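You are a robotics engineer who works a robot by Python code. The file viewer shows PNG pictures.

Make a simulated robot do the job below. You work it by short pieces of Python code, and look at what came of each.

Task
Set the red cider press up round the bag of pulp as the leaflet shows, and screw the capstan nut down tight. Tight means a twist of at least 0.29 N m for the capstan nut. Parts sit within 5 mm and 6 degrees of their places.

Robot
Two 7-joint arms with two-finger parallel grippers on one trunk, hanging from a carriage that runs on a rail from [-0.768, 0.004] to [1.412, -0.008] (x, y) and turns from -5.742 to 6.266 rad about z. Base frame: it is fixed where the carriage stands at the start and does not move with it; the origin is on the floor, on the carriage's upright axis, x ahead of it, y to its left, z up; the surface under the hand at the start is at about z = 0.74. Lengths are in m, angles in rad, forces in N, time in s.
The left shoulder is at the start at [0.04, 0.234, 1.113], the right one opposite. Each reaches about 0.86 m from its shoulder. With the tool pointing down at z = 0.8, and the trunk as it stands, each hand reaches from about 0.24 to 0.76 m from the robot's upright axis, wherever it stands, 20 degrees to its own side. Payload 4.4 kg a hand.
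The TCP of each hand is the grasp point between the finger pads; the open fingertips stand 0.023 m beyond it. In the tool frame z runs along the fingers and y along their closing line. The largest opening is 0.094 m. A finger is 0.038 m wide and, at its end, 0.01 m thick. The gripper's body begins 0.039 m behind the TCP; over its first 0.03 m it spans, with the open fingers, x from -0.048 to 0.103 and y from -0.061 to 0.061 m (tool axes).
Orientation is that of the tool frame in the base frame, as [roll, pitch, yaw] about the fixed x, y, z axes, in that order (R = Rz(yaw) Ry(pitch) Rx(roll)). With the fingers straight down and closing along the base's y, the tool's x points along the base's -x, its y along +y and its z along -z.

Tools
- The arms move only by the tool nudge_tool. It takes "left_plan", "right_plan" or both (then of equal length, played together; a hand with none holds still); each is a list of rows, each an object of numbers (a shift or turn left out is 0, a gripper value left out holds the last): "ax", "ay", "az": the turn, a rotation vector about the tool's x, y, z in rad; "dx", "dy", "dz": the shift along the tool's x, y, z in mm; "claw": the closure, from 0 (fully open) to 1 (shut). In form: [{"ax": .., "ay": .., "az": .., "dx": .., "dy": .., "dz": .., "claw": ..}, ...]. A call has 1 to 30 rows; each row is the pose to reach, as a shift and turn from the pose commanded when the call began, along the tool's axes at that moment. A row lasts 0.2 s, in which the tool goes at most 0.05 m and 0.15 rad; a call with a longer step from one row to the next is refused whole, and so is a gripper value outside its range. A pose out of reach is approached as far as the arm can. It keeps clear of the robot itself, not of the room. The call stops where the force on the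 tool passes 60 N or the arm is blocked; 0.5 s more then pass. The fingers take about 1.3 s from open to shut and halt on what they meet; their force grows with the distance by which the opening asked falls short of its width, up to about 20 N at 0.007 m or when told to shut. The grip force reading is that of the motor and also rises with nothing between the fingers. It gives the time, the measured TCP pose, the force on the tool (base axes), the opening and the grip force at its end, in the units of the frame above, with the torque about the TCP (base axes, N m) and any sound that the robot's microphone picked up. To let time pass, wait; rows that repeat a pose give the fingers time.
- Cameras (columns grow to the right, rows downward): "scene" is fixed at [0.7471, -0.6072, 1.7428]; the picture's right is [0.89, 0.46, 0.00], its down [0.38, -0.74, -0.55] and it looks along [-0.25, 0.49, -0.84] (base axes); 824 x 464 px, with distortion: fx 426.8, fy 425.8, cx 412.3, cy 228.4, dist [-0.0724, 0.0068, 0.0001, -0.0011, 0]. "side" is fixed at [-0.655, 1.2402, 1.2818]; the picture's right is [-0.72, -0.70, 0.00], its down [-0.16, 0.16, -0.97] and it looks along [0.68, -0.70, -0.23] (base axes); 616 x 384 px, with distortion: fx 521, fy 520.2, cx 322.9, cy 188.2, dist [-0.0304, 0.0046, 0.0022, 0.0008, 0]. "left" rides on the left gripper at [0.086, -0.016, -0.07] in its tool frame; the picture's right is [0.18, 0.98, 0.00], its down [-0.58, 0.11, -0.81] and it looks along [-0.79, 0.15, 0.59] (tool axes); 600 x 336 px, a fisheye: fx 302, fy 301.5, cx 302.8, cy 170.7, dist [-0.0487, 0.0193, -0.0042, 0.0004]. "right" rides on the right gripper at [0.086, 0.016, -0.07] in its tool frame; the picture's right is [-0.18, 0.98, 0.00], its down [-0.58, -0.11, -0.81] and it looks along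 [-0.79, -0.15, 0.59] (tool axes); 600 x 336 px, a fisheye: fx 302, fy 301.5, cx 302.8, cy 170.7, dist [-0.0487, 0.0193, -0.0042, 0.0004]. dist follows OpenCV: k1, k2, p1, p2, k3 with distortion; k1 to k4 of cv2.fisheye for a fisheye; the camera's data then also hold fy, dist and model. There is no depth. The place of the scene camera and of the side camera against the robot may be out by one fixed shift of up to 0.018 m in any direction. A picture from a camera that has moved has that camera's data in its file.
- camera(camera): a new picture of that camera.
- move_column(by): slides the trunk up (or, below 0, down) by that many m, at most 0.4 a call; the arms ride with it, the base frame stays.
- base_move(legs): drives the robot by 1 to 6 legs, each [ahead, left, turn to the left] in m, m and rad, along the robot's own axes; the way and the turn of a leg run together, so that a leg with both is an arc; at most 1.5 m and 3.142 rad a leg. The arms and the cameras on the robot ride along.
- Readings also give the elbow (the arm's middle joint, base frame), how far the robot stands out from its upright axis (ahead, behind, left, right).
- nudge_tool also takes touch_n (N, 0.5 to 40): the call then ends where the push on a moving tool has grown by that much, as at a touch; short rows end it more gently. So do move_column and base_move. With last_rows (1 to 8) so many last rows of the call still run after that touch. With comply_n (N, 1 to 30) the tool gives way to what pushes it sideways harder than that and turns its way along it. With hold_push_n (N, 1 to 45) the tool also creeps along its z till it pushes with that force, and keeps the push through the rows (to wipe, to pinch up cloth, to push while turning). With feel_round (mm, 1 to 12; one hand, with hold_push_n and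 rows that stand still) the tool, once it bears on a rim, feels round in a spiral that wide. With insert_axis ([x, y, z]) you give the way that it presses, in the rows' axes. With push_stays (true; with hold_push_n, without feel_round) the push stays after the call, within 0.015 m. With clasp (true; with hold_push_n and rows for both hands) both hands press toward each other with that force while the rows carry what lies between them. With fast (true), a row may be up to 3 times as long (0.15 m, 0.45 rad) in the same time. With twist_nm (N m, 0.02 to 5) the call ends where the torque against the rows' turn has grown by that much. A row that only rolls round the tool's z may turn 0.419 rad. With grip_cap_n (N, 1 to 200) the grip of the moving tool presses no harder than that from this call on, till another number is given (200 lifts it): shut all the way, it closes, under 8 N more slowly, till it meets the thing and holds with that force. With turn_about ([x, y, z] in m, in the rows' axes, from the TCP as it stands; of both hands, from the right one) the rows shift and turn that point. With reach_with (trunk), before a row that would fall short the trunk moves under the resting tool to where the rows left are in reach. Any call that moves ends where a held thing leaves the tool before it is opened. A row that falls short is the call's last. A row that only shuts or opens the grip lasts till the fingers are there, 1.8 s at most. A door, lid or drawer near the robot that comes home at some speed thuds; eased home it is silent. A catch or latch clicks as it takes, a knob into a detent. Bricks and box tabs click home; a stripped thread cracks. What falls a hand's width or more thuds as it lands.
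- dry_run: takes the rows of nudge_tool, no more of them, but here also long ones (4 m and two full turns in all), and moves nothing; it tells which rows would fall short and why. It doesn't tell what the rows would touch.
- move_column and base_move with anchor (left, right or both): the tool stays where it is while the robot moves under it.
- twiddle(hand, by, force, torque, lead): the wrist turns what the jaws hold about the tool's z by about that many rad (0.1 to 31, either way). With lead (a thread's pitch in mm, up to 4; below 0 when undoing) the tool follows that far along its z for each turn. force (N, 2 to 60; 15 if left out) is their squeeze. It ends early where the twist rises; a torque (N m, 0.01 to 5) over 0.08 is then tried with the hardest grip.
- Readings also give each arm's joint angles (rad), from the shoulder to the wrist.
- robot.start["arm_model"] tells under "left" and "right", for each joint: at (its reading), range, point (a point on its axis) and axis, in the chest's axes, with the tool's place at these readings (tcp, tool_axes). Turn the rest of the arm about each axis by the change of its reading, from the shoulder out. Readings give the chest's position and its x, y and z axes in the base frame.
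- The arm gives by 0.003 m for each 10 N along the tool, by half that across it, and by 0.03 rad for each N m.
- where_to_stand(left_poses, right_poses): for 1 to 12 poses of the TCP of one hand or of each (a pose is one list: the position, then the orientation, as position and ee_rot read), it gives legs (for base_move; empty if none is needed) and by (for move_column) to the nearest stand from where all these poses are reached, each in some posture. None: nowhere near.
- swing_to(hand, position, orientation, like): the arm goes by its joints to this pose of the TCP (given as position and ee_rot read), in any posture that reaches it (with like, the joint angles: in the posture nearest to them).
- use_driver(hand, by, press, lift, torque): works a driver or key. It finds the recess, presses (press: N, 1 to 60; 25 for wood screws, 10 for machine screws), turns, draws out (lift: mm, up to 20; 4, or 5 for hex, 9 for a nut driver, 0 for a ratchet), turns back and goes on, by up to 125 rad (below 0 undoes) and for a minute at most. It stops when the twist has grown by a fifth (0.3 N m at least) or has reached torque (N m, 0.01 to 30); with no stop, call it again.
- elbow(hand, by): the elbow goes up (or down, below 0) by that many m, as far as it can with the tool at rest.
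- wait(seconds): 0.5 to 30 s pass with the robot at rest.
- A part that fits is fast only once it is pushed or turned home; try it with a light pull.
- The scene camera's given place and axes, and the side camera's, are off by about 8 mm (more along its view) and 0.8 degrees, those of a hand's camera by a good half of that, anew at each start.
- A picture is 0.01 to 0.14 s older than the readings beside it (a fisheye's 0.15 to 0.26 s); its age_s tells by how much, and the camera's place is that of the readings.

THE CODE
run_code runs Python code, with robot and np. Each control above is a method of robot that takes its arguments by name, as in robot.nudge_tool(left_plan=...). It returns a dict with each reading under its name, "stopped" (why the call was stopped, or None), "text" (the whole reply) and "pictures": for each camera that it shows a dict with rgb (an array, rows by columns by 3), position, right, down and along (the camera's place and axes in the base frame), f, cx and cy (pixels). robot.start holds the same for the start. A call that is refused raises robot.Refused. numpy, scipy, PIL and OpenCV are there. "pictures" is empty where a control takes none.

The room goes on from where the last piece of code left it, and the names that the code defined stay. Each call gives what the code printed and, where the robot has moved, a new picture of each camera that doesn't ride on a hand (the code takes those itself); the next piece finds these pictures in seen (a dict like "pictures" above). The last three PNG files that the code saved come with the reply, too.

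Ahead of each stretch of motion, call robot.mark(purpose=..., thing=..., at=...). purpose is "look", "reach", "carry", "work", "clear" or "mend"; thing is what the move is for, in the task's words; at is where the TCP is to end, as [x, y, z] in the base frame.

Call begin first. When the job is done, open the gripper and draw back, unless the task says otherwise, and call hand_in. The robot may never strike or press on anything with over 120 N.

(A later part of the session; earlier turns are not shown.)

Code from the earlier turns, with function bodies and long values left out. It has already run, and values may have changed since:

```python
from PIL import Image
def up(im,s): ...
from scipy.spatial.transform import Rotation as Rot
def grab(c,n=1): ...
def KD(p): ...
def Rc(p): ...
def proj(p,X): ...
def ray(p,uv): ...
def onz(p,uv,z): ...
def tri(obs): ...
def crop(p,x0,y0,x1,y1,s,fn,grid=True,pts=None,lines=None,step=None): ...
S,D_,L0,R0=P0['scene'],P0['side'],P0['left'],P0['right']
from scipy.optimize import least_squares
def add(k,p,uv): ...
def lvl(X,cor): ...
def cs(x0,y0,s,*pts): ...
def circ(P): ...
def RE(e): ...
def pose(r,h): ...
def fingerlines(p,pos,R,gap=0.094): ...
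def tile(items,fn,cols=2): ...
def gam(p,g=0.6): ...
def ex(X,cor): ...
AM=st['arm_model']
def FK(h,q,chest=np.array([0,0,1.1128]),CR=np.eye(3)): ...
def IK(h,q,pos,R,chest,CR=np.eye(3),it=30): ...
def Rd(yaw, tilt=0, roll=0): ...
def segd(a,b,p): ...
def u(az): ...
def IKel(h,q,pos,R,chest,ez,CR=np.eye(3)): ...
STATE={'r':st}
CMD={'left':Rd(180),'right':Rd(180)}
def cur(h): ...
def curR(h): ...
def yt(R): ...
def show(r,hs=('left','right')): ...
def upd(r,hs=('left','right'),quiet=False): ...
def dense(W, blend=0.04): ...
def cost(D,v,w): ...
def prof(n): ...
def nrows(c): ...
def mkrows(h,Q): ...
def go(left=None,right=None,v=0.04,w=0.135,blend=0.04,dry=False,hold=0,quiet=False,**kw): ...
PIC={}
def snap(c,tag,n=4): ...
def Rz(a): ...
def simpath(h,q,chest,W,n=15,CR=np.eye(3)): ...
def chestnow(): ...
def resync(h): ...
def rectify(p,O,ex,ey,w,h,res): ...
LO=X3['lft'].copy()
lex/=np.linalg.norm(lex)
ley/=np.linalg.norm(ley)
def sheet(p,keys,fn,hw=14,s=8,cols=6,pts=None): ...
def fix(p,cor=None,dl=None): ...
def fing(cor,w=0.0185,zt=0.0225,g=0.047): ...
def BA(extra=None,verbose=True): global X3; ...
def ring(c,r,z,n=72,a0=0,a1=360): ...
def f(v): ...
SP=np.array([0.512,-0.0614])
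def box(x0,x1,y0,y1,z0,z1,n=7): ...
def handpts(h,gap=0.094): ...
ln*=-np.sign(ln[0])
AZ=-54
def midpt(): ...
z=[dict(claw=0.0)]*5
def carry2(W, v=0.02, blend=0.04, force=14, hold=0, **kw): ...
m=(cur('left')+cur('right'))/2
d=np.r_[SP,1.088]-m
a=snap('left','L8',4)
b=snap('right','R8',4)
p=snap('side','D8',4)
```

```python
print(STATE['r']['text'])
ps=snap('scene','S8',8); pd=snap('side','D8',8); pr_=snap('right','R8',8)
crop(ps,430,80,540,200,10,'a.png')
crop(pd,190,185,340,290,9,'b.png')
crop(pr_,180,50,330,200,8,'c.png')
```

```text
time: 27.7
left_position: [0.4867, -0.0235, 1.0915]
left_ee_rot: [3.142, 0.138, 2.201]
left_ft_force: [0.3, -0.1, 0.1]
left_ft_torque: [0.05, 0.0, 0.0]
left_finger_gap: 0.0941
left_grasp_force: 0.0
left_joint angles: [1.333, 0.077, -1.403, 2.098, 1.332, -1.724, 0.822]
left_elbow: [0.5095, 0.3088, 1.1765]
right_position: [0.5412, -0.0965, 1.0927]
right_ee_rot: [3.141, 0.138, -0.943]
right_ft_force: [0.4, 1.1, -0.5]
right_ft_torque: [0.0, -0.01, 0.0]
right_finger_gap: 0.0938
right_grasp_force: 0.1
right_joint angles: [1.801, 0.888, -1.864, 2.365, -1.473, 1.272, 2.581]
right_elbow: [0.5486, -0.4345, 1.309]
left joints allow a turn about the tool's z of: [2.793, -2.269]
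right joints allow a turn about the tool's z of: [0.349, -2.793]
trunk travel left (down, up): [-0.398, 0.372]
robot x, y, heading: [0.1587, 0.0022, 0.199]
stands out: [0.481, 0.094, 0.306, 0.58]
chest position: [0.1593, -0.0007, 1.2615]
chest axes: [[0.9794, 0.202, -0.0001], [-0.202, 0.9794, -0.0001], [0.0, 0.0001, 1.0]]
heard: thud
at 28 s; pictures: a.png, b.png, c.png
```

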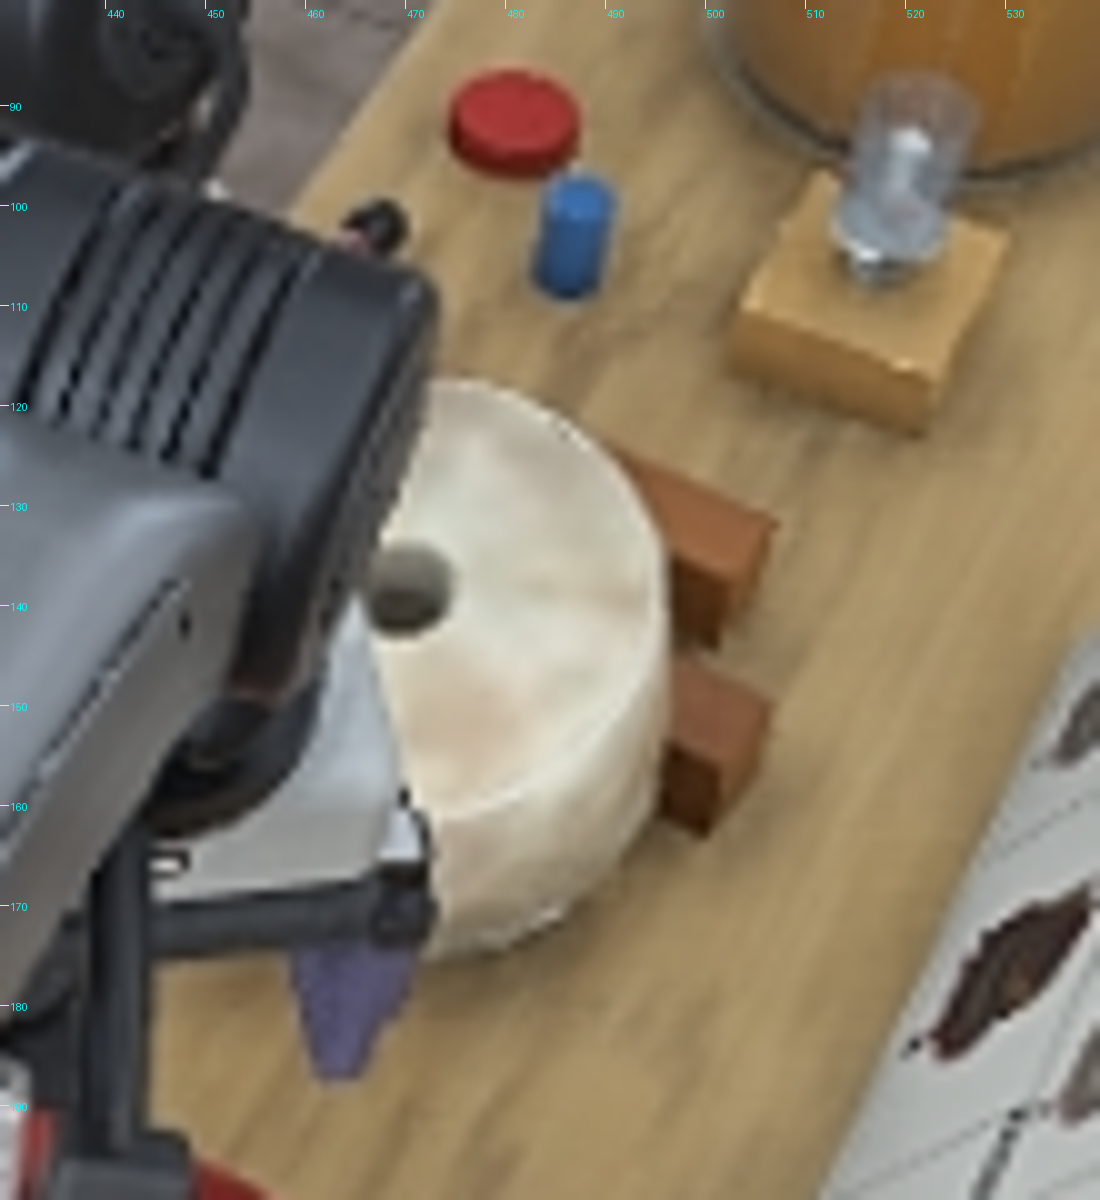

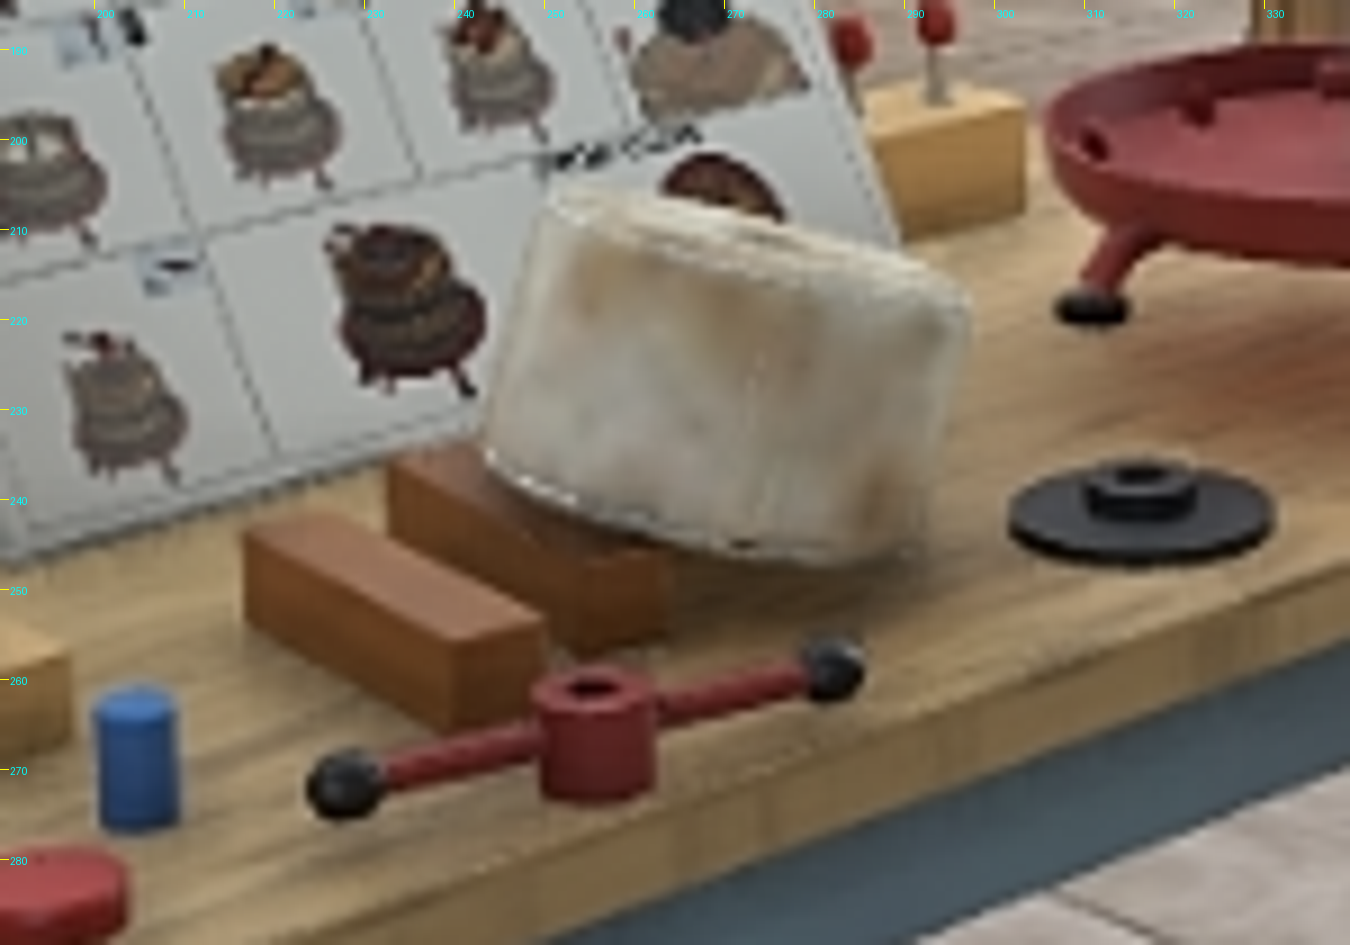

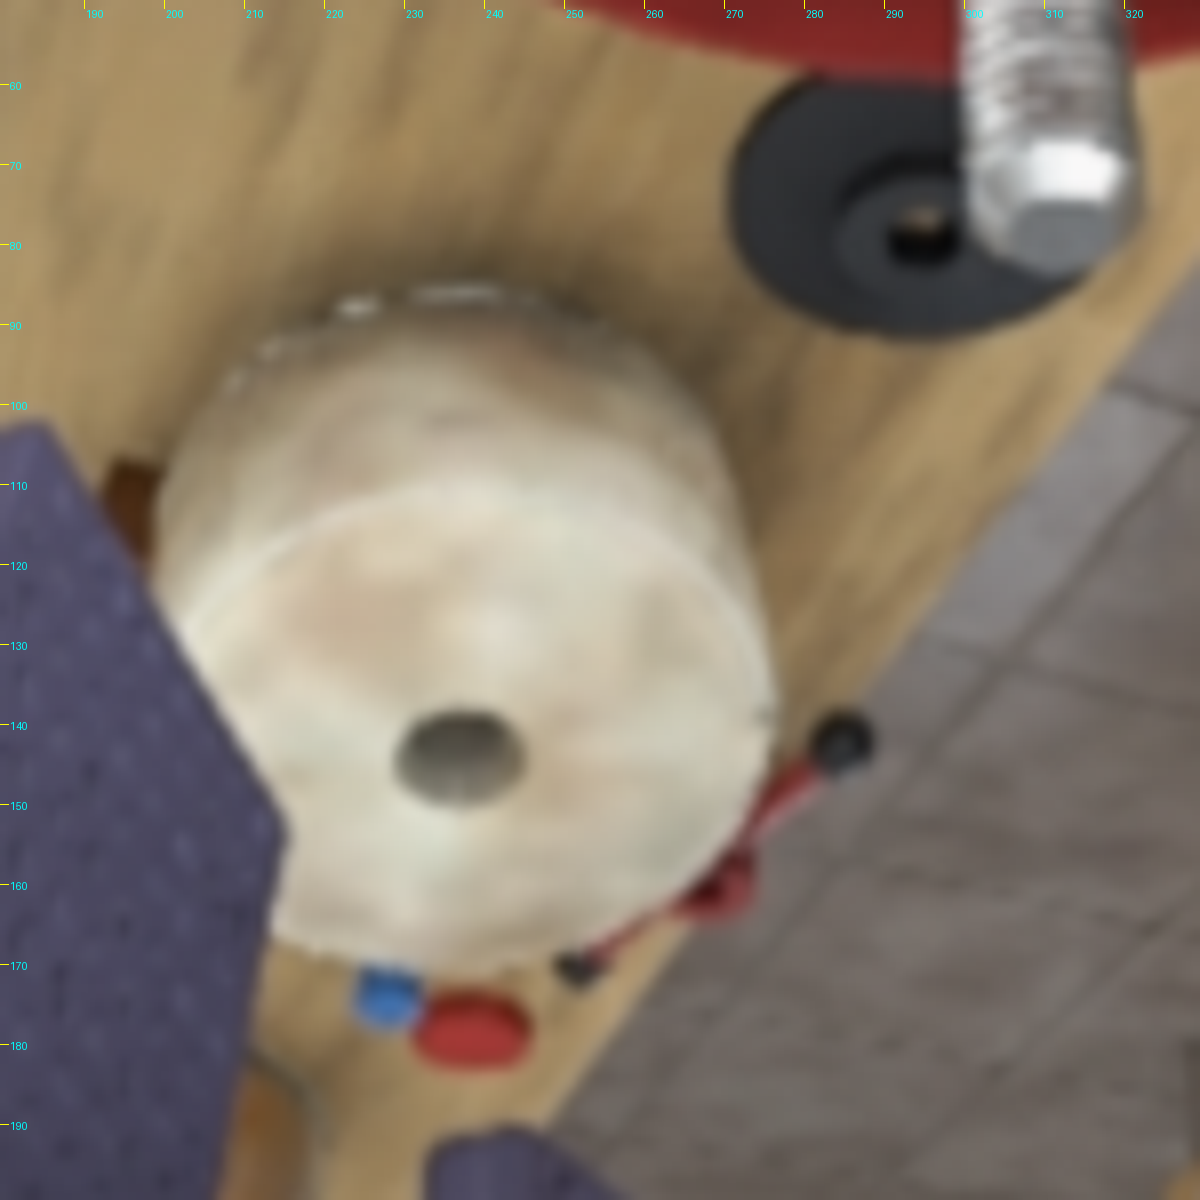

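```python
# spindle top from both hands
crop(PIC['L8'],265,55,305,95,14,'t1.jpg'); 
tile([(PIC['L8'],265,55,305,95,14),(pr_,290,55,330,95,14)],'c.png')
topS=cs(430,80,10,(440,379),(520,395),(600,452),(650,530),(666,600),(645,700),(590,765),(520,805),(440,822))
topR=cs(180,50,8,(190,620),(270,545),(380,495),(500,484),(620,520),(720,600),(775,730),(745,835),(660,910),(560,955),(440,975),(300,950))
holeS=cs(430,80,10,(408,588))[0]; holeR=cs(180,50,8,(461,759))[0]
print(tri([(fix(ps),holeS),(fix(pr_),holeR)]))
def axis_of(v): n=np.array([v[3],v[4],1.]); return n/np.linalg.norm(n)
def onplane(p,uv,c,n):
    d=ray(p,uv); t=((c-p['position'])@n)/(d@n); return p['position']+d*t[:,None]
def f(v):
    c=v[:3]; n=axis_of(v); o=[]
    for p,pts in ((ps,topS),(pr_,topR)):
        o+=list(np.linalg.norm(onplane(fix(p),pts,c,n)-c,axis=1)-0.0735)
    for p,uv in ((ps,holeS),(pr_,holeR)): o+=list(onplane(fix(p),[uv],c,n)[0]-c)
    a=ray(fix(pd),cs(190,185,9,(548,197),(970,300)))
    for d in a:
        pass
    return o
s=least_squares(f,[.5,.27,.85,0,-.3]); print(s.x.round(4),np.abs(s.fun).max())
def ring3(c,n,r,N=72):
    a=np.cross(n,[1,0,0]); a/=np.linalg.norm(a); b=np.cross(n,a); t=np.linspace(0,2*np.pi,N); return c+r*(np.cos(t)[:,None]*a+np.sin(t)[:,None]*b)
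c=s.x[:3]; n=axis_of(s.x); print('tilt',np.degrees(np.arccos(n[2])),'bottom low z',ring3(c-0.092*n,n,0.0735)[:,2].min())
tile([crop(p,*bb,sc,'t.jpg',lines=[proj(fix(p),ring3(c-k*n,n,0.0735)) for k in (0,0.092)]) for p,bb,sc in ((ps,(440,105,510,185),8),(pd,(235,195,305,260),8),(pr_,(190,75,285,180),6))],'b.png',3)
def face(p,c,n,R=0.078,res=0.0004):
    a=np.cross([0,1,0],n); a/=np.linalg.norm(a); b=np.cross(n,a)
    im=rectify(p,c-a*R+b*R,a,-b,2*R,2*R,res).astype(float); m=im[100:290,100:290].mean((0,1)); return Image.fromarray(np.clip((im/m-1)*420+170,0,255).astype(np.uint8))
c0=np.array([.5621,.1906,.8305]); z=np.array([0,0,1.])
tile([face(L0,c0,z),face(PIC['R2'],c0,z),face(S,c0,z),face(pr_,c,n),face(ps,c,n)],'a.png',3)
```

```text
(array([0.4883235 , 0.27603502, 0.84382577]), [array([-0.3, -0.2]), array([-0.5, -0.2])])
[ 0.491   0.2681  0.848  -0.0125 -0.312 ] 0.002908268526502708
tilt 17.33979970668487 bottom low z 0.7382373689993513
at 28 s; pictures: c.png, b.png, a.png
```

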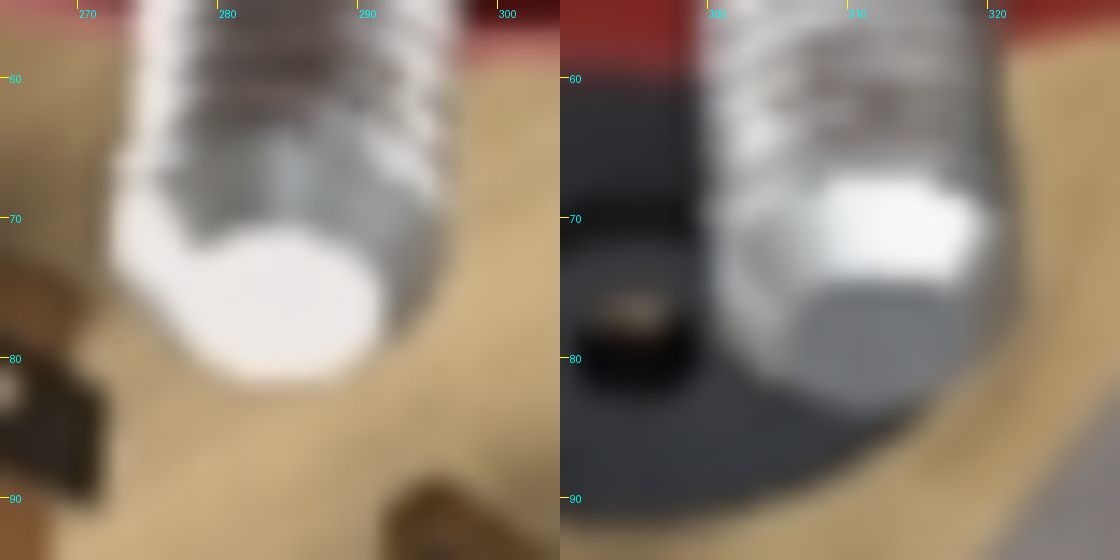

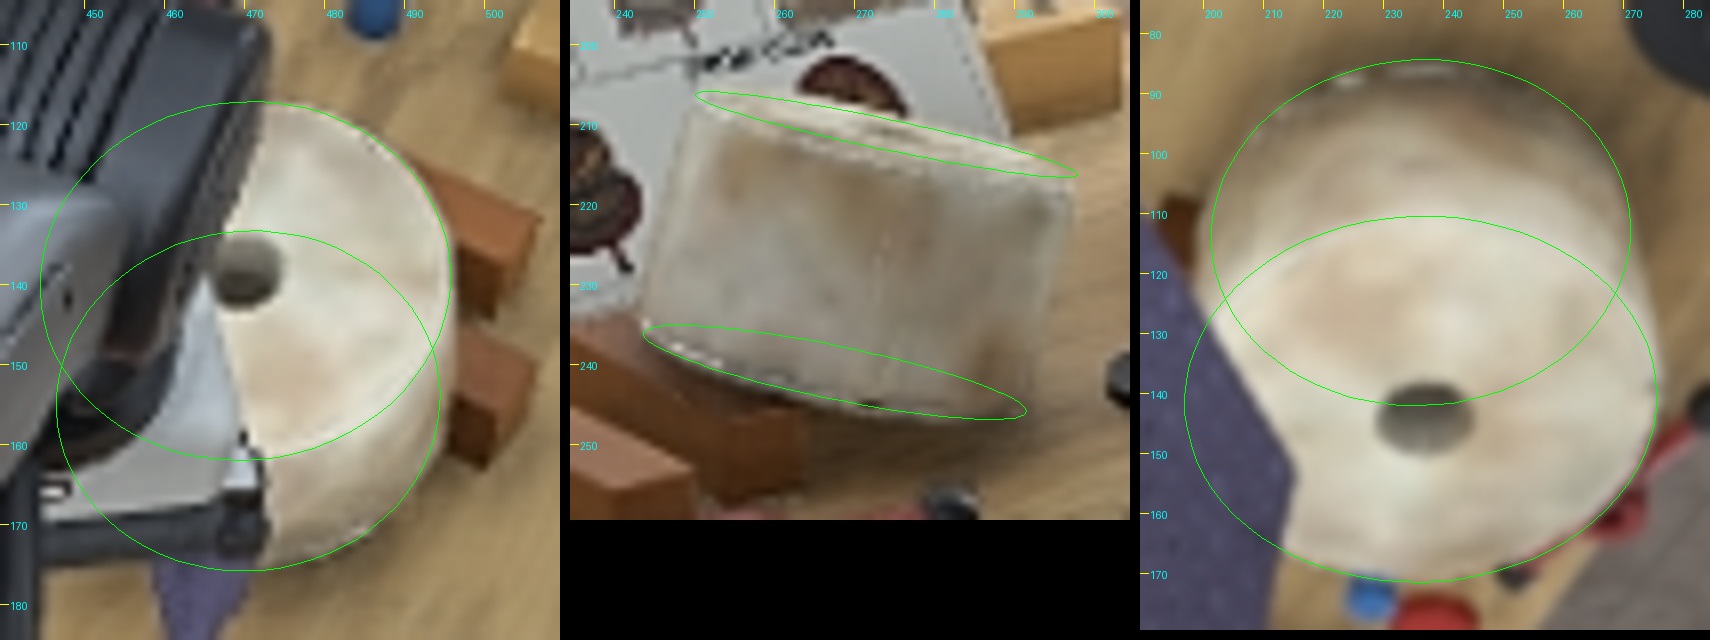

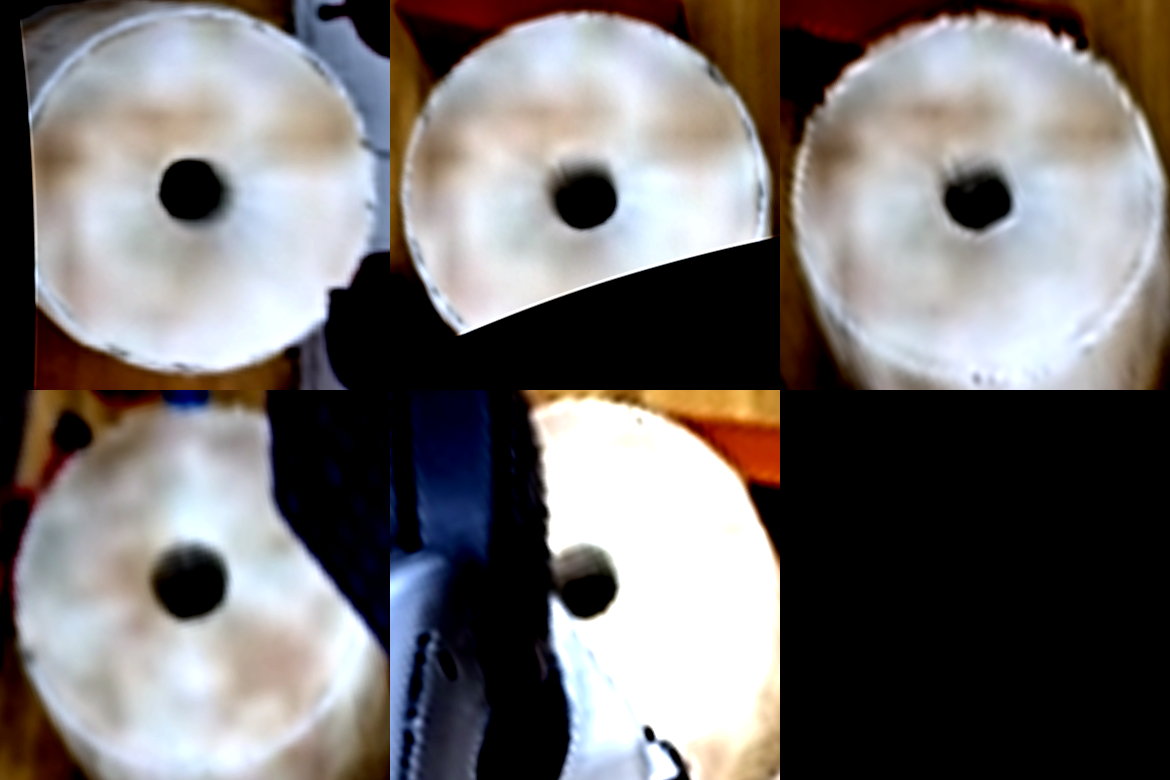

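```python
add('sp_top',PIC['L8'],(284.2,76.2)); add('sp_top',pr_,(311.6,79.2)); add('sp_top',pd,(342.7,148.3))
sheet(PIC['L8'],['pinH1','pinH2','col1','col2','eLp','eRp','s1','s2','s3','s4','t1','t2','t3','finP','lugA'],'a.png')
sheet(pr_,['washer','ballm','ballp','blue','cap','lugB','finM','lft'],'b.png')
Sf=fix(S); Df=fix(D_)
B1=np.r_[onz(Sf,cs(430,80,10,(772,710),(722,768)),0.7705),onz(Df,cs(190,185,9,(588,563),(668,545),(388,461)),0.7705)]; print(B1.round(4))
print('trunk bottom',tri([(fix(ps),(305,133)),(fix(pd),(395,130))]))
BC=c-0.046*n; BN=n.copy(); print(BC,BN)
```

```text
pinH1 [431.3  83. ]; pinH2 [404.9  95.8]; col1 [426.1  69. ]; col2 [401.   81.7]; eLp [277.2 118.8]; eRp [297.2 120.1]; s1 [257.7 129.4]; s2 [238.9 124.2]; s3 [219.3 123.5]; s4 [202.6 126.6]; t1 [297.9 147.3]; t2 [307.2 155.7]; t3 [310.  164.5]; finP [348.   20.3]; lugA [301.8  45.5]; 
washer [294.9  80. ]; ballm [284.9 142.7]; ballp [252.3 169.9]; blue [228.2 176. ]; cap [238.8 180. ]; finM [370.6   4.4]; lft [ 74.4 222.8]; 
[[0.5882 0.3532 0.7705]
 [0.5829 0.3229 0.7705]
 [0.4538 0.3754 0.7705]
 [0.4487 0.3467 0.7705]
 [0.5844 0.3572 0.7705]]
trunk bottom (array([ 0.27375807, -0.0954582 ,  1.08501476]), [array([17.1, -0.1]), array([11.3, -1.7])])
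[0.49158258 0.28175558 0.80405226] [-0.01196042 -0.29779793  0.954554  ]
at 28 s; pictures: a.png, b.png
```

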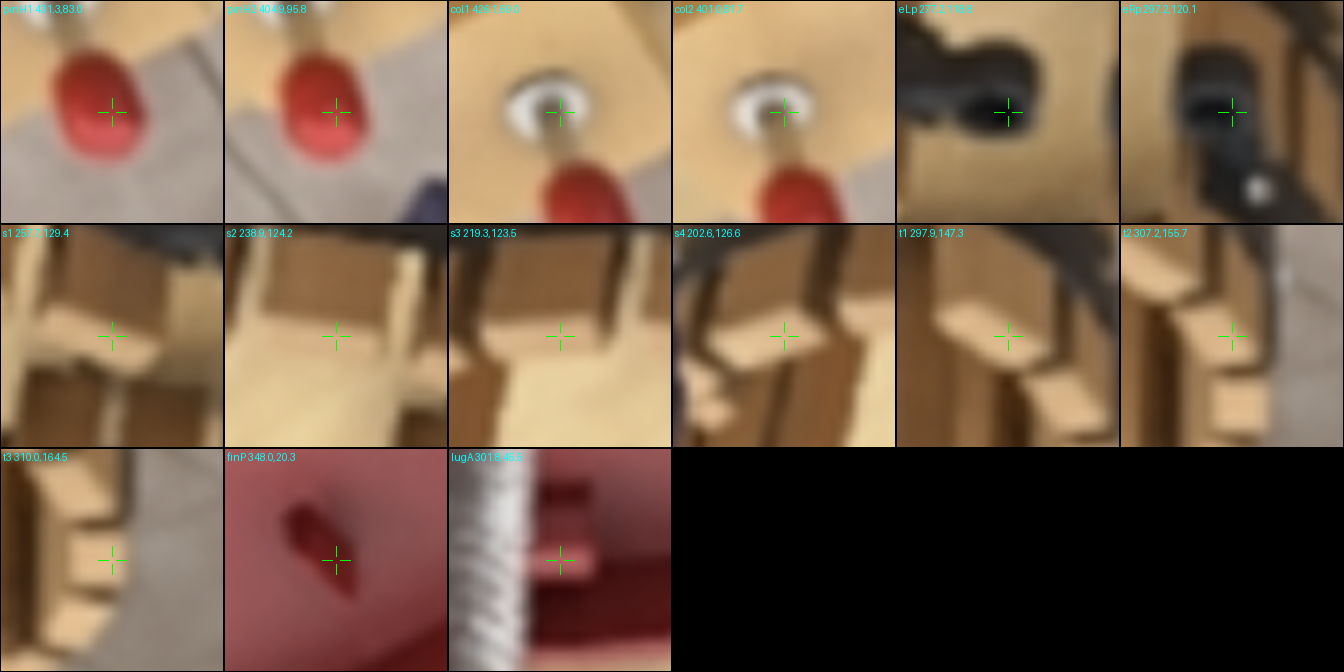

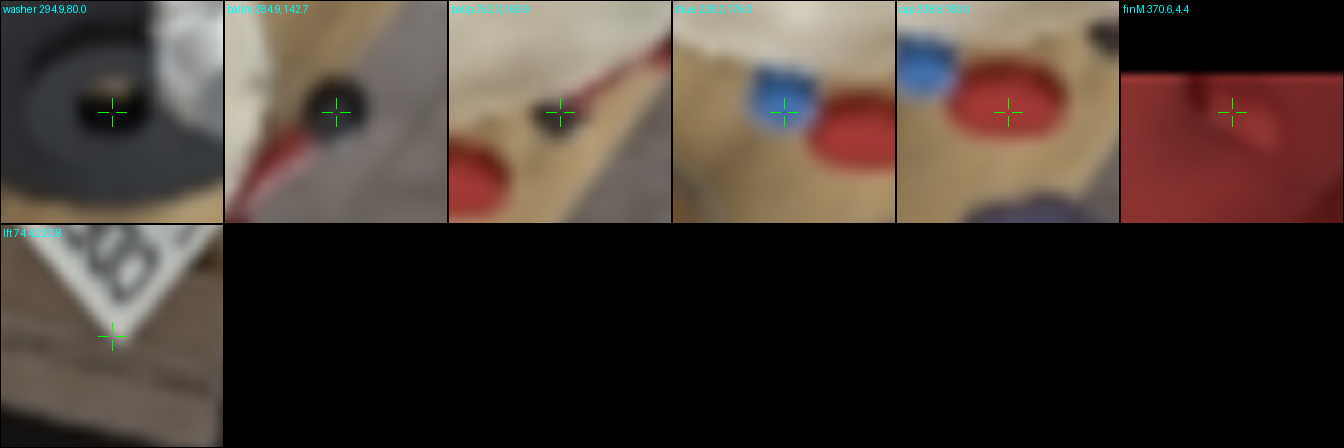

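```python
for k,uv in dict(pinH1=(429.7,82.4),pinH2=(403.4,95.2),col1=(424.6,68.5),col2=(399.5,81.5),eLp=(275.6,119.3),eRp=(294.7,120.4),s1=(256,129.9),s3=(217.2,123.8),s4=(200.6,127.1),t1=(296.1,147),t2=(305.3,155.7),t3=(308.2,164.3)).items(): add(k,PIC['L8'],uv)
for k,uv in dict(washer=(295,79.4),ballm=(284.9,142.2),blue=(228.2,176),cap=(238.8,179.8)).items(): add(k,pr_,uv)
BA(ex)
for k in ['sp_top','sp_base','washer','s5','t4','pinH1','nut','col1']: print(k,X3[k].round(4))
SP=(X3['sp_top'][:2]+X3['sp_base'][:2])/2
def dbox(P,c,R,h):
    Q=np.abs((P-c)@R)-h; return np.linalg.norm(np.maximum(Q,0),axis=1)+np.minimum(Q.max(1),0)
def dcyl(P,c,n,r,hh):
    d=P-c; a=d@n; rr=np.linalg.norm(d-a[:,None]*n,axis=1); Q=np.c_[rr-r,np.abs(a)-hh]; return np.linalg.norm(np.maximum(Q,0),axis=1)+np.minimum(Q.max(1),0)
EZ=np.array([0,0,1.]); LR=np.c_[lex,ley,ln]
OBS={'table':lambda P:dbox(P,np.array([.602,.5,.639]),np.eye(3),np.array([.258,1.08,.1])),
'leaflet':lambda P:dbox(P,LO+lex*.21+ley*.15-ln*.002,LR,np.array([.212,.152,.004])),
'rim':lambda P:np.hypot(np.linalg.norm(P[:,:2]-SP,axis=1)-0.127,np.maximum(np.abs(P[:,2]-0.815)-0.014,0))-0.002,
'floor':lambda P:dcyl(P,np.r_[SP,.80],EZ,.127,.0075),
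'spindle':lambda P:dcyl(P,np.r_[SP,.904],EZ,.007,.097),
'block1':lambda P:dbox(P,np.array([.519,.351,.755]),Rz(-0.17),np.array([.068,.017,.016])),
'block2':lambda P:dbox(P,np.array([.493,.424,.755]),Rz(-0.11),np.array([.068,.017,.016])),
'washer':lambda P:dcyl(P,np.array([.419,.161,.748]),EZ,.046,.009),
'nut':lambda P:dbox(P,np.array([.372,.438,.754]),Rz(-0.2),np.array([.018,.09,.015])),
'airlock':lambda P:dcyl(P,np.array([.55,.565,.8]),EZ,.05,.06),
'jug':lambda P:dcyl(P,np.array([.52,.725,.89]),EZ,.09,.15)}
def handpts(h,gap=0.094):
    g=gap/2; cy=0.016 if h=='right' else -0.016
    return np.r_[box(-.019,.019,g,g+.01,0,.023,4),box(-.019,.019,-g-.01,-g,0,.023,4),box(-.02,.02,g,g+.014,-.039,0,4),box(-.02,.02,-g-.014,-g,-.039,0,4),box(-.03,.03,-.061,.061,-.09,-.039,6),box(-.048,-.03,-.025,.025,-.1,-.039,4),box(.03,.103,cy-.025,cy+.025,-.1,-.045,6)]
def clear(h,q,chest,CR,gap,obs=None):
    p,R,pts,axs=FK(h,q,chest,CR); H=p+handpts(h,gap)@R.T
    A=np.r_[np.linspace(pts[1],pts[3],8),np.linspace(pts[3],pts[5],10),[pts[5]+axs[5]*0.015,pts[5]-axs[5]*0.015],[p-R[:,2]*0.11]]; rad=np.r_[[.06]*7,.075,.075,[.05]*9,.053,.053,.045]
    out={}
    for k,f in (obs or OBS).items():
        out[h[0]+'H-'+k]=f(H).min(); out[h[0]+'A-'+k]=(f(A)-rad).min()
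    return out
TILT={'left':20,'right':30}
def cradle(h,c,e,w,psi,g,pen=0.,shift=np.zeros(3)):
    t=np.radians(TILT[h]); s=np.sqrt(0.075**2-(g/2*np.cos(np.radians(psi)))**2)-pen
    if h=='right': z=-np.cos(t)*w-np.sin(t)*e; x=-np.cos(t)*e+np.sin(t)*w; k=np.array([.0185,0,.0225]); m=c+s*e
    else: z=-np.cos(t)*w+np.sin(t)*e; x=-np.cos(t)*e-np.sin(t)*w; k=np.array([-.0185,0,.0225]); m=c-s*e
    R=np.c_[x,np.cross(z,x),z]; return m+shift-R@k,R
def ew(az,pitch):
    e=np.r_[u(az),0]; return e,Rot.from_rotvec(e*np.radians(pitch)).apply(EZ)   # pitch>0: wrists toward -y for az=0
def simflip(hd,bx,cz,az,elb,verbose=False,g=0.08,cs_=np.array([.485,.245,.814])):
    chest=np.array([bx,0,cz]); CR=Rz(np.radians(hd)); res={}; 
    seq=[(BC+[0,0,.1],-13),(BC,-13),(cs_+[0,-0.0,.02],25),(cs_,60),(cs_+[0,0,.05],0),(cs_,-60),(cs_+[0,0,.02],-15),(cs_+[0,0,.03],30)]
    for h in ('left','right'):
        q=np.array({'left':[1.0,.6,-1.6,1.8,1.,-1.2,0],'right':[1.0,.6,-1.6,1.8,-2.,1.0,0]}[h]); pos,R=cradle(h,seq[0][0],*ew(az,seq[0][1]),30,g)
        q,e=IK(h,q,pos,R,chest,CR,80); q,e=IKel(h,q,pos,R,chest,FK(h,q,chest,CR)[2][3][2]+elb,CR)
        mc={}; mq=9; me=0; ms=0; rg=np.array(AM[h]['range'])
        for (c0,p0),(c1,p1) in zip(seq[:-1],seq[1:]):
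            for s in np.linspace(0,1,9)[1:]:
                pos,R=cradle(h,c0+(c1-c0)*s,*ew(az,p0+(p1-p0)*s),30,g); q2,e=IK(h,q,pos,R,chest,CR); ms=max(ms,np.abs(q2-q).max()); q=q2; me=max(me,e); mq=min(mq,np.minimum(q-rg[:,0],rg[:,1]-q).min())
                for k,v in clear(h,q,chest,CR,g).items(): mc[k]=min(mc.get(k,9),v)
            if verbose: print('  ',h,p1,q.round(2),FK(h,q,chest,CR)[2][3].round(2))
        w=sorted(mc.items(),key=lambda x:x[1])[:3]
        print(hd,bx,cz,az,elb,h,'err %.3f lim %.2f step %.2f'%(me,mq,ms),[(k,round(v,3)) for k,v in w])
for hd,bx,cz in ((90,.47,1.40),(90,.47,1.48),(70,.38,1.42),(55,.30,1.38)):
    simflip(hd,bx,cz,0,0.05,verbose=(hd==90 and cz==1.4))
```

```text
scene  rms 0.2  []
right  rms 0.14 [-0.4  0.8 -0.4 -0.5 -0.3  0.4] []
left L8 rms 0.16 [ 1.1 -1.   1.2  0.4  0.4 -0.1] []
right R8 rms 0.16 [0.4 0.4 0.2 0.3 0.3 0. ] []
side D8 rms 0.24  []
side  rms 0.25  []
left  rms 0.23 [ 0.1 -0.1 -0.6  0.1 -0.1 -0. ] []
right R2 rms 0.13 [ 0.3  0.4 -0.1 -0.1 -0.   0.2] []
right R3 rms 0.11 [ 0.1 -0.2 -0.1  0.2  0.1  0. ] []
left L3 rms 0.1 [ 0.1  0.1  0.5 -0.   0.2 -0.2] []
left L1 rms 0.14 [-1.7  0.6 -1.  -0.3 -0.7 -0. ] []
scene [ 5.5  8.4 -3.4 -2.9  3.6 18. ]
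side [  3.5   3.8   2.7  -1.6  14.7 -20. ]
left [ 5.9  2.1  5.8  2.7  1.2 -0.1]
right [-4.2  1.3  5.3  2.7  0.6 -6.2]
sp_top [ 0.511  -0.0617  1.0017]
sp_base [ 0.5111 -0.0619  0.8075]
washer [0.4188 0.1606 0.7556]
s5 [ 0.5687 -0.3668  0.8663]
t4 [ 0.8012 -0.3135  0.8663]
pinH1 [ 0.7739 -0.0247  0.8211]
nut [0.372  0.4385 0.7676]
col1 [ 0.7731 -0.0248  0.7888]
   left -13 [ 0.9   0.47 -2.05  1.63  1.12 -0.63 -0.2 ] [0.09 0.3  1.17]
   left 25 [ 0.57  0.62 -1.9   1.95 -0.17 -0.98  0.33] [0.04 0.21 1.12]
   left 60 [ 0.35  0.54 -1.89  1.67 -1.02 -1.17  0.57] [0.07 0.15 1.08]
   left 0 [ 0.78  0.63 -1.91  1.99  0.55 -0.88  0.12] [0.04 0.26 1.16]
   left -60 [ 0.76  0.35 -1.88  1.16  2.14 -1.23 -0.87] [0.14 0.28 1.13]
   left -15 [ 0.96  0.51 -2.13  1.8   1.03 -0.64 -0.02] [0.08 0.31 1.19]
   left 30 [ 0.6   0.61 -1.97  1.97 -0.29 -1.05  0.41] [0.05 0.21 1.13]
90 0.47 1.4 0 0.05 left err 0.000 lim 0.44 step 0.27 [('lH-washer', np.float64(0.019)), ('lH-table', np.float64(0.025)), ('lH-nut', np.float64(0.028))]
   right -13 [ 0.95  0.57 -2.18  1.62 -1.76  0.32 -0.48] [0.88 0.3  1.19]
   right 25 [-0.27  0.57 -0.77  1.92 -2.86  0.66 -0.88] [ 0.89 -0.02  1.08]
   right 60 [-0.5   0.34 -0.52  1.67 -2.86 -0.05 -1.55] [ 0.81 -0.11  1.07]
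   right 0 [-0.31  0.32 -0.42  1.98 -2.52  1.32 -1.14] [ 0.81 -0.04  1.05]
   right -60 [ 0.07  0.15 -0.4   1.21 -2.09  1.94 -0.93] [0.75 0.09 1.03]
   right -15 [-0.21  0.29 -0.42  1.79 -2.39  1.47 -1.09] [ 0.8  -0.01  1.04]
   right 30 [-0.49  0.33 -0.43  1.95 -2.73  0.7  -1.38] [ 0.81 -0.1   1.07]
90 0.47 1.4 0 0.05 right err 0.000 lim 0.00 step 0.37 [('rA-leaflet', np.float64(-0.033)), ('rH-block1', np.float64(0.007)), ('rH-table', np.float64(0.022))]
90 0.47 1.48 0 0.05 left err 0.000 lim 0.31 step 0.34 [('lH-washer', np.float64(0.019)), ('lH-table', np.float64(0.025)), ('lH-nut', np.float64(0.028))]
90 0.47 1.48 0 0.05 right err 0.000 lim 0.00 step 0.55 [('rA-leaflet', np.float64(0.006)), ('rH-block1', np.float64(0.007)), ('rH-table', np.float64(0.022))]
70 0.38 1.42 0 0.05 left err 0.000 lim 0.27 step 0.42 [('lH-washer', np.float64(0.019)), ('lH-table', np.float64(0.025)), ('lH-nut', np.float64(0.028))]
70 0.38 1.42 0 0.05 right err 0.000 lim 0.00 step 0.29 [('rA-leaflet', np.float64(0.006)), ('rH-block1', np.float64(0.007)), ('rH-table', np.float64(0.022))]
55 0.3 1.38 0 0.05 left err 0.000 lim 0.13 step 0.55 [('lH-washer', np.float64(0.019)), ('lH-table', np.float64(0.025)), ('lH-nut', np.float64(0.028))]
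55 0.3 1.38 0 0.05 right err 0.000 lim 0.25 step 0.36 [('rA-leaflet', np.float64(0.007)), ('rH-block1', np.float64(0.007)), ('rH-table', np.float64(0.022))]
at 28 s; pictures: none, as the robot has not moved
```

```python
TILT={'left':20,'right':20}
def cradle(h,c,e,w,psi,g,pen=0.,shift=np.zeros(3),t=None):
    t=np.radians(TILT[h] if t is None else t); s=np.sqrt(0.075**2-(g/2*np.cos(np.radians(psi)))**2)-pen
    o=e if h=='right' else -e
    z=-np.cos(t)*w-np.sin(t)*o; x=np.cos(t)*o-np.sin(t)*w; k=np.array([-.0185,0,.0225])
    R=np.c_[x,np.cross(z,x),z]; return c+s*o+shift-R@k,R
from scipy.spatial.transform import Slerp
def frame(e,w): return np.c_[e,np.cross(w,e),w]
def Gpick(az,psi):
    e=np.r_[u(az),0]; Q=Rot.align_vectors([BN],[EZ])[0]; e=Q.apply(e); return frame(e,Rot.from_rotvec(e*np.radians(psi)).apply(BN))
def Gaz(az,p): return frame(*ew(az,p))
def simflip(hd,bx,cz,az,elb,cs_,p1=60,p2=-55,verbose=False,g=0.08,azp=None,cf=None):
    chest=np.array([bx,0,cz]); CR=Rz(np.radians(hd)); cs_=np.array(cs_); azp=az if azp is None else azp
    G0=Gpick(azp,p1-90); c0=BC+0.008*BN
    seq=[(c0+[0,0,.1],G0),(c0,G0),(cs_+[0,0,.03],Gaz(az,15)),(cs_,Gaz(az,p1)),(cs_+[0,0,.03],Gaz(az,0)),(cs_,Gaz(az,p2)),(cs_+[0,0,.03],Gaz(az,p2+45)),(cs_+[0,0,.03],Gaz(az,p2+90))]
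    for h in ('left','right'):
        q=np.array([1.0,.6,-1.6,1.8,1.,-1.2,0]); G=seq[0][1]; pos,R=cradle(h,seq[0][0],G[:,0],G[:,2],30,g)
        q,e=IK(h,q,pos,R,chest,CR,80); q,e=IKel(h,q,pos,R,chest,FK(h,q,chest,CR)[2][3][2]+elb,CR)
        mc={}; mq=9; me=0; ms=0; rg=np.array(AM[h]['range'])
        for j,((c0_,G0_),(c1,G1)) in enumerate(zip(seq[:-1],seq[1:])):
            sl=Slerp([0,1],Rot.from_matrix([G0_,G1]))
            for s in np.linspace(0,1,7)[1:]:
                G=sl(s).as_matrix(); pos,R=cradle(h,c0_+(c1-c0_)*s,G[:,0],G[:,2],30,g,-0.006); q2,e=IK(h,q,pos,R,chest,CR); ms=max(ms,np.abs(q2-q).max()); q=q2; me=max(me,e); mq=min(mq,np.minimum(q-rg[:,0],rg[:,1]-q).min())
                for k,v in clear(h,q,chest,CR,g).items():
                    if v<mc.get(k,(9,))[0]: mc[k]=(round(float(v),3),j+1)
            if verbose: print('  ',h,j+1,q.round(2),FK(h,q,chest,CR)[2][3].round(2))
        w=sorted(mc.items(),key=lambda x:x[1])[:4]
        print(hd,bx,cz,az,h,'err %.3f lim %.2f step %.2f'%(me,mq,ms),w)
for hd,bx,cz,az,cs_ in ((45,.2,1.33,-45,(.46,.27,.814)),(55,.27,1.36,-35,(.45,.27,.814)),(40,.2,1.33,-55,(.48,.26,.814)),(30,.2,1.33,-65,(.49,.26,.814))):
    simflip(hd,bx,cz,az,0.03,cs_,verbose=(az==-45))
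```

```text
left 1 [ 1.04  0.47 -1.79  1.57  1.41 -1.1  -0.36] [0.17 0.5  1.15]
   left 2 [ 0.92  0.7  -1.81  1.96  0.53 -0.85 -0.  ] [0.08 0.52 1.14]
   left 3 [ 0.49  0.67 -1.67  1.83 -0.78 -0.95  0.37] [0.02 0.44 1.05]
   left 4 [ 1.03  0.67 -1.86  1.87  1.   -0.81 -0.21] [0.1  0.53 1.16]
   left 5 [ 0.95  0.36 -1.8   1.06  2.17 -1.42 -0.91] [0.19 0.47 1.11]
   left 6 [ 1.15  0.61 -1.99  1.78  1.35 -0.75 -0.35] [0.13 0.53 1.19]
   left 7 [ 0.84  0.71 -1.88  2.01 -0.06 -0.93  0.27] [0.06 0.51 1.12]
45 0.2 1.33 -45 left err 0.000 lim 0.50 step 0.32 [('lH-nut', (0.009, 3)), ('lH-block1', (0.017, 5)), ('lH-block2', (0.02, 5)), ('lH-table', (0.025, 3))]
   right 1 [ 0.9   0.57 -1.71  1.41  1.77 -0.83 -1.  ] [ 0.7  -0.08  1.12]
   right 2 [ 0.92  0.67 -1.81  1.95  0.53 -0.87  0.02] [ 0.71 -0.11  1.13]
   right 3 [ 0.51  0.64 -1.7   1.82 -0.76 -0.98  0.37] [ 0.64 -0.17  1.05]
   right 4 [ 1.02  0.63 -1.85  1.86  0.99 -0.82 -0.18] [ 0.72 -0.09  1.16]
   right 5 [ 0.94  0.34 -1.78  1.05  2.16 -1.42 -0.89] [0.67 0.   1.11]
   right 6 [ 1.14  0.58 -1.98  1.77  1.34 -0.76 -0.32] [ 0.73 -0.06  1.18]
   right 7 [ 0.86  0.67 -1.89  2.   -0.06 -0.96  0.28] [ 0.7  -0.12  1.12]
45 0.2 1.33 -45 right err 0.000 lim 0.51 step 0.32 [('rA-spindle', (-0.018, 3)), ('rH-rim', (-0.002, 3)), ('rA-rim', (0.001, 3)), ('rH-floor', (0.005, 3))]
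55 0.27 1.36 -35 left err 0.000 lim 0.50 step 0.31 [('lH-nut', (0.0, 5)), ('lH-table', (0.025, 3)), ('lH-block2', (0.034, 5)), ('lH-block1', (0.037, 1))]
55 0.27 1.36 -35 right err 0.000 lim 0.51 step 0.30 [('rA-rim', (0.001, 3)), ('rH-leaflet', (0.014, 1)), ('rH-rim', (0.02, 3)), ('rA-leaflet', (0.023, 5))]
40 0.2 1.33 -55 left err 0.000 lim 0.50 step 0.34 [('lH-block1', (0.002, 5)), ('lH-nut', (0.015, 3)), ('lA-airlock', (0.015, 5)), ('lH-block2', (0.017, 5))]
40 0.2 1.33 -55 right err 0.000 lim 0.52 step 0.31 [('rA-spindle', (-0.035, 3)), ('rH-floor', (-0.007, 3)), ('rH-rim', (-0.002, 3)), ('rA-rim', (0.001, 3))]
30 0.2 1.33 -65 left err 0.000 lim 0.49 step 0.39 [('lH-block1', (-0.006, 5)), ('lA-airlock', (0.01, 5)), ('lH-nut', (0.013, 3)), ('lH-block2', (0.017, 5))]
30 0.2 1.33 -65 right err 0.000 lim 0.54 step 0.30 [('rA-spindle', (-0.045, 3)), ('rH-floor', (-0.007, 3)), ('rH-rim', (-0.001, 3)), ('rA-rim', (0.004, 3))]
at 28 s; pictures: none, as the robot has not moved
```

```python
print('airlock top',tri([(Sf,cs(420,75,10,(1015,150))[0]),(Df,cs(150,195,7,(190,270))[0]),(fix(L0),cs(260,0,6,(1178,492))[0])]))
OBS['airlock']=lambda P:dcyl(P,np.array([.552,.566,.81]),EZ,.02,.045)
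OBS['ablock']=lambda P:dbox(P,np.array([.549,.566,.752]),np.eye(3),np.array([.036,.04,.014]))
OBS['blue']=lambda P:dcyl(P,np.array([.45,.545,.756]),EZ,.011,.018)
OBS['spout']=lambda P:dbox(P,np.array([.512,.07,.785]),np.eye(3),np.array([.01,.022,.015]))
OBS['block1']=lambda P:dbox(P,np.array([.518,.351,.755]),Rz(-0.16),np.array([.068,.017,.016]))
HP={}
def clear(h,q,chest,CR,gap,obs=None):
    p,R,pts,axs=FK(h,q,chest,CR)
    if (h,gap) not in HP: HP[h,gap]=handpts(h,gap)
    H=p+HP[h,gap]@R.T
    A=np.r_[np.linspace(pts[1],pts[3],8),np.linspace(pts[3],pts[5],10),[pts[5]+axs[5]*0.015,pts[5]-axs[5]*0.015],[p-R[:,2]*0.11]]; rad=np.r_[[.06]*7,.075,.075,[.045]*9,.05,.05,.04]
    out={}; P=np.r_[H,A]
    for k,f in (obs or OBS).items():
        d=f(P); out[h[0]+'H-'+k]=d[:len(H)].min(); out[h[0]+'A-'+k]=(d[len(H):]-rad).min()
    return out
TILT={'left':15,'right':15}
def handonly(c,G,g=0.055,pen=-0.006):
    out={}
    for h in ('left','right'):
        p,R=cradle(h,c,G[:,0],G[:,2],45,g,pen)
        if (h,g) not in HP: HP[h,g]=handpts(h,g)
        H=p+HP[h,g]@R.T; A=np.array([p-R[:,2]*.162,p-R[:,2]*.11]); P=np.r_[H,A]
        for k,f in OBS.items():
            d=f(P); out[h[0]+'H-'+k]=d[:len(H)].min(); out[h[0]+'W-'+k]=(d[len(H):]-[.06,.04]).min()
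    return out
def worst(o,n=3): return [(k,round(float(v),3)) for k,v in sorted(o.items(),key=lambda x:x[1])[:n]]
print('pick')
for az in (0,-20,-35,-50,-65,-80,-95): print(az,worst(handonly(BC+0.005*BN,Gpick(az,-45))))
best=[]
for az in range(-100,11,10):
    b=(-9,)
    for x in np.arange(.42,.57,.015):
        for y in np.arange(.18,.32,.015):
            c_=np.array([x,y,.814]); ax_=np.cross(EZ,np.r_[u(az),0])
            Pb=np.concatenate([ring3(c_+k*ax_,ax_+[0,1e-6,1e-6],.076,24) for k in (-.046,0,.046)])
            db=min(OBS[k](Pb).min() for k in ('block1','washer','rim','spout','nut','leaflet'))
            if db<0.008: continue
            o1=handonly(c_,Gaz(az,45)); o2=handonly(c_,Gaz(az,-45)); m=min(min(o1.values()),min(o2.values()))
            if m>b[0]: b=(round(m,3),c_.round(3),round(db,3),worst(o1,2),worst(o2,2))
    print(az,b)
```

```text
airlock top (array([0.54787119, 0.56587639, 0.83678553]), [array([0.1, 0.5]), array([ 0.2, -0.2]), array([0.9, 0.2])])
pick
0 [('rH-leaflet', 0.01), ('rH-block1', 0.022), ('lH-nut', 0.038)]
-20 [('rH-leaflet', 0.001), ('lH-nut', 0.03), ('rH-table', 0.033)]
-35 [('rH-leaflet', 0.003), ('rW-leaflet', 0.021), ('rH-table', 0.024)]
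-50 [('rW-leaflet', 0.016), ('rH-table', 0.016), ('rH-leaflet', 0.018)]
-65 [('rH-table', 0.01), ('rW-leaflet', 0.021), ('rH-rim', 0.025)]
-80 [('rH-floor', -0.004), ('rH-rim', -0.001), ('rH-spout', 0.001)]
-95 [('rH-spout', -0.008), ('rH-floor', -0.007), ('rH-rim', -0.002)]
-100 (np.float64(0.01), array([0.435, 0.27 , 0.814]), np.float64(0.013), [('lH-block1', 0.02), ('rH-washer', 0.023)], [('lH-block1', 0.01), ('rH-rim', 0.011)])
-90 (np.float64(0.005), array([0.42 , 0.27 , 0.814]), np.float64(0.008), [('lH-nut', 0.022), ('rH-washer', 0.023)], [('rH-rim', 0.005), ('lH-block1', 0.015)])
-80 (np.float64(0.001), array([0.525, 0.225, 0.814]), np.float64(0.024), [('rH-floor', 0.001), ('rH-rim', 0.002)], [('rH-rim', 0.003), ('lH-block1', 0.009)])
-70 (np.float64(-0.001), array([0.54 , 0.24 , 0.814]), np.float64(0.011), [('rH-rim', -0.001), ('rH-floor', 0.001)], [('rW-leaflet', 0.001), ('lH-block1', 0.009)])
-60 (np.float64(0.001), array([0.42 , 0.285, 0.814]), np.float64(0.009), [('rH-rim', 0.001), ('lH-nut', 0.011)], [('lH-nut', 0.011), ('lH-block2', 0.035)])
-50 (np.float64(-0.001), array([0.495, 0.255, 0.814]), np.float64(0.008), [('rH-rim', -0.001), ('rH-spout', 0.009)], [('lH-block1', 0.012), ('rW-leaflet', 0.02)])
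-40 (np.float64(0.011), array([0.495, 0.255, 0.814]), np.float64(0.011), [('rH-rim', 0.011), ('rH-spout', 0.026)], [('rW-leaflet', 0.018), ('rH-leaflet', 0.02)])
-30 (np.float64(0.021), array([0.48 , 0.255, 0.814]), np.float64(0.019), [('rH-rim', 0.024), ('rH-spout', 0.034)], [('rH-leaflet', 0.021), ('lH-nut', 0.028)])
-20 (np.float64(0.029), array([0.465, 0.255, 0.814]), np.float64(0.013), [('rH-rim', 0.041), ('lH-table', 0.041)], [('rH-leaflet', 0.029), ('lH-nut', 0.029)])
-10 (np.float64(0.034), array([0.45 , 0.27 , 0.814]), np.float64(0.021), [('rH-table', 0.041), ('lH-table', 0.043)], [('lH-nut', 0.034), ('rH-block1', 0.036)])
0 (np.float64(0.031), array([0.42 , 0.27 , 0.814]), np.float64(0.017), [('rH-table', 0.041), ('lH-table', 0.048)], [('rH-block1', 0.031), ('rH-table', 0.041)])
10 (np.float64(0.022), array([0.42 , 0.27 , 0.814]), np.float64(0.015), [('rH-table', 0.041), ('lH-table', 0.047)], [('rH-block1', 0.022), ('rH-table', 0.041)])
at 28 s; pictures: none, as the robot has not moved
```

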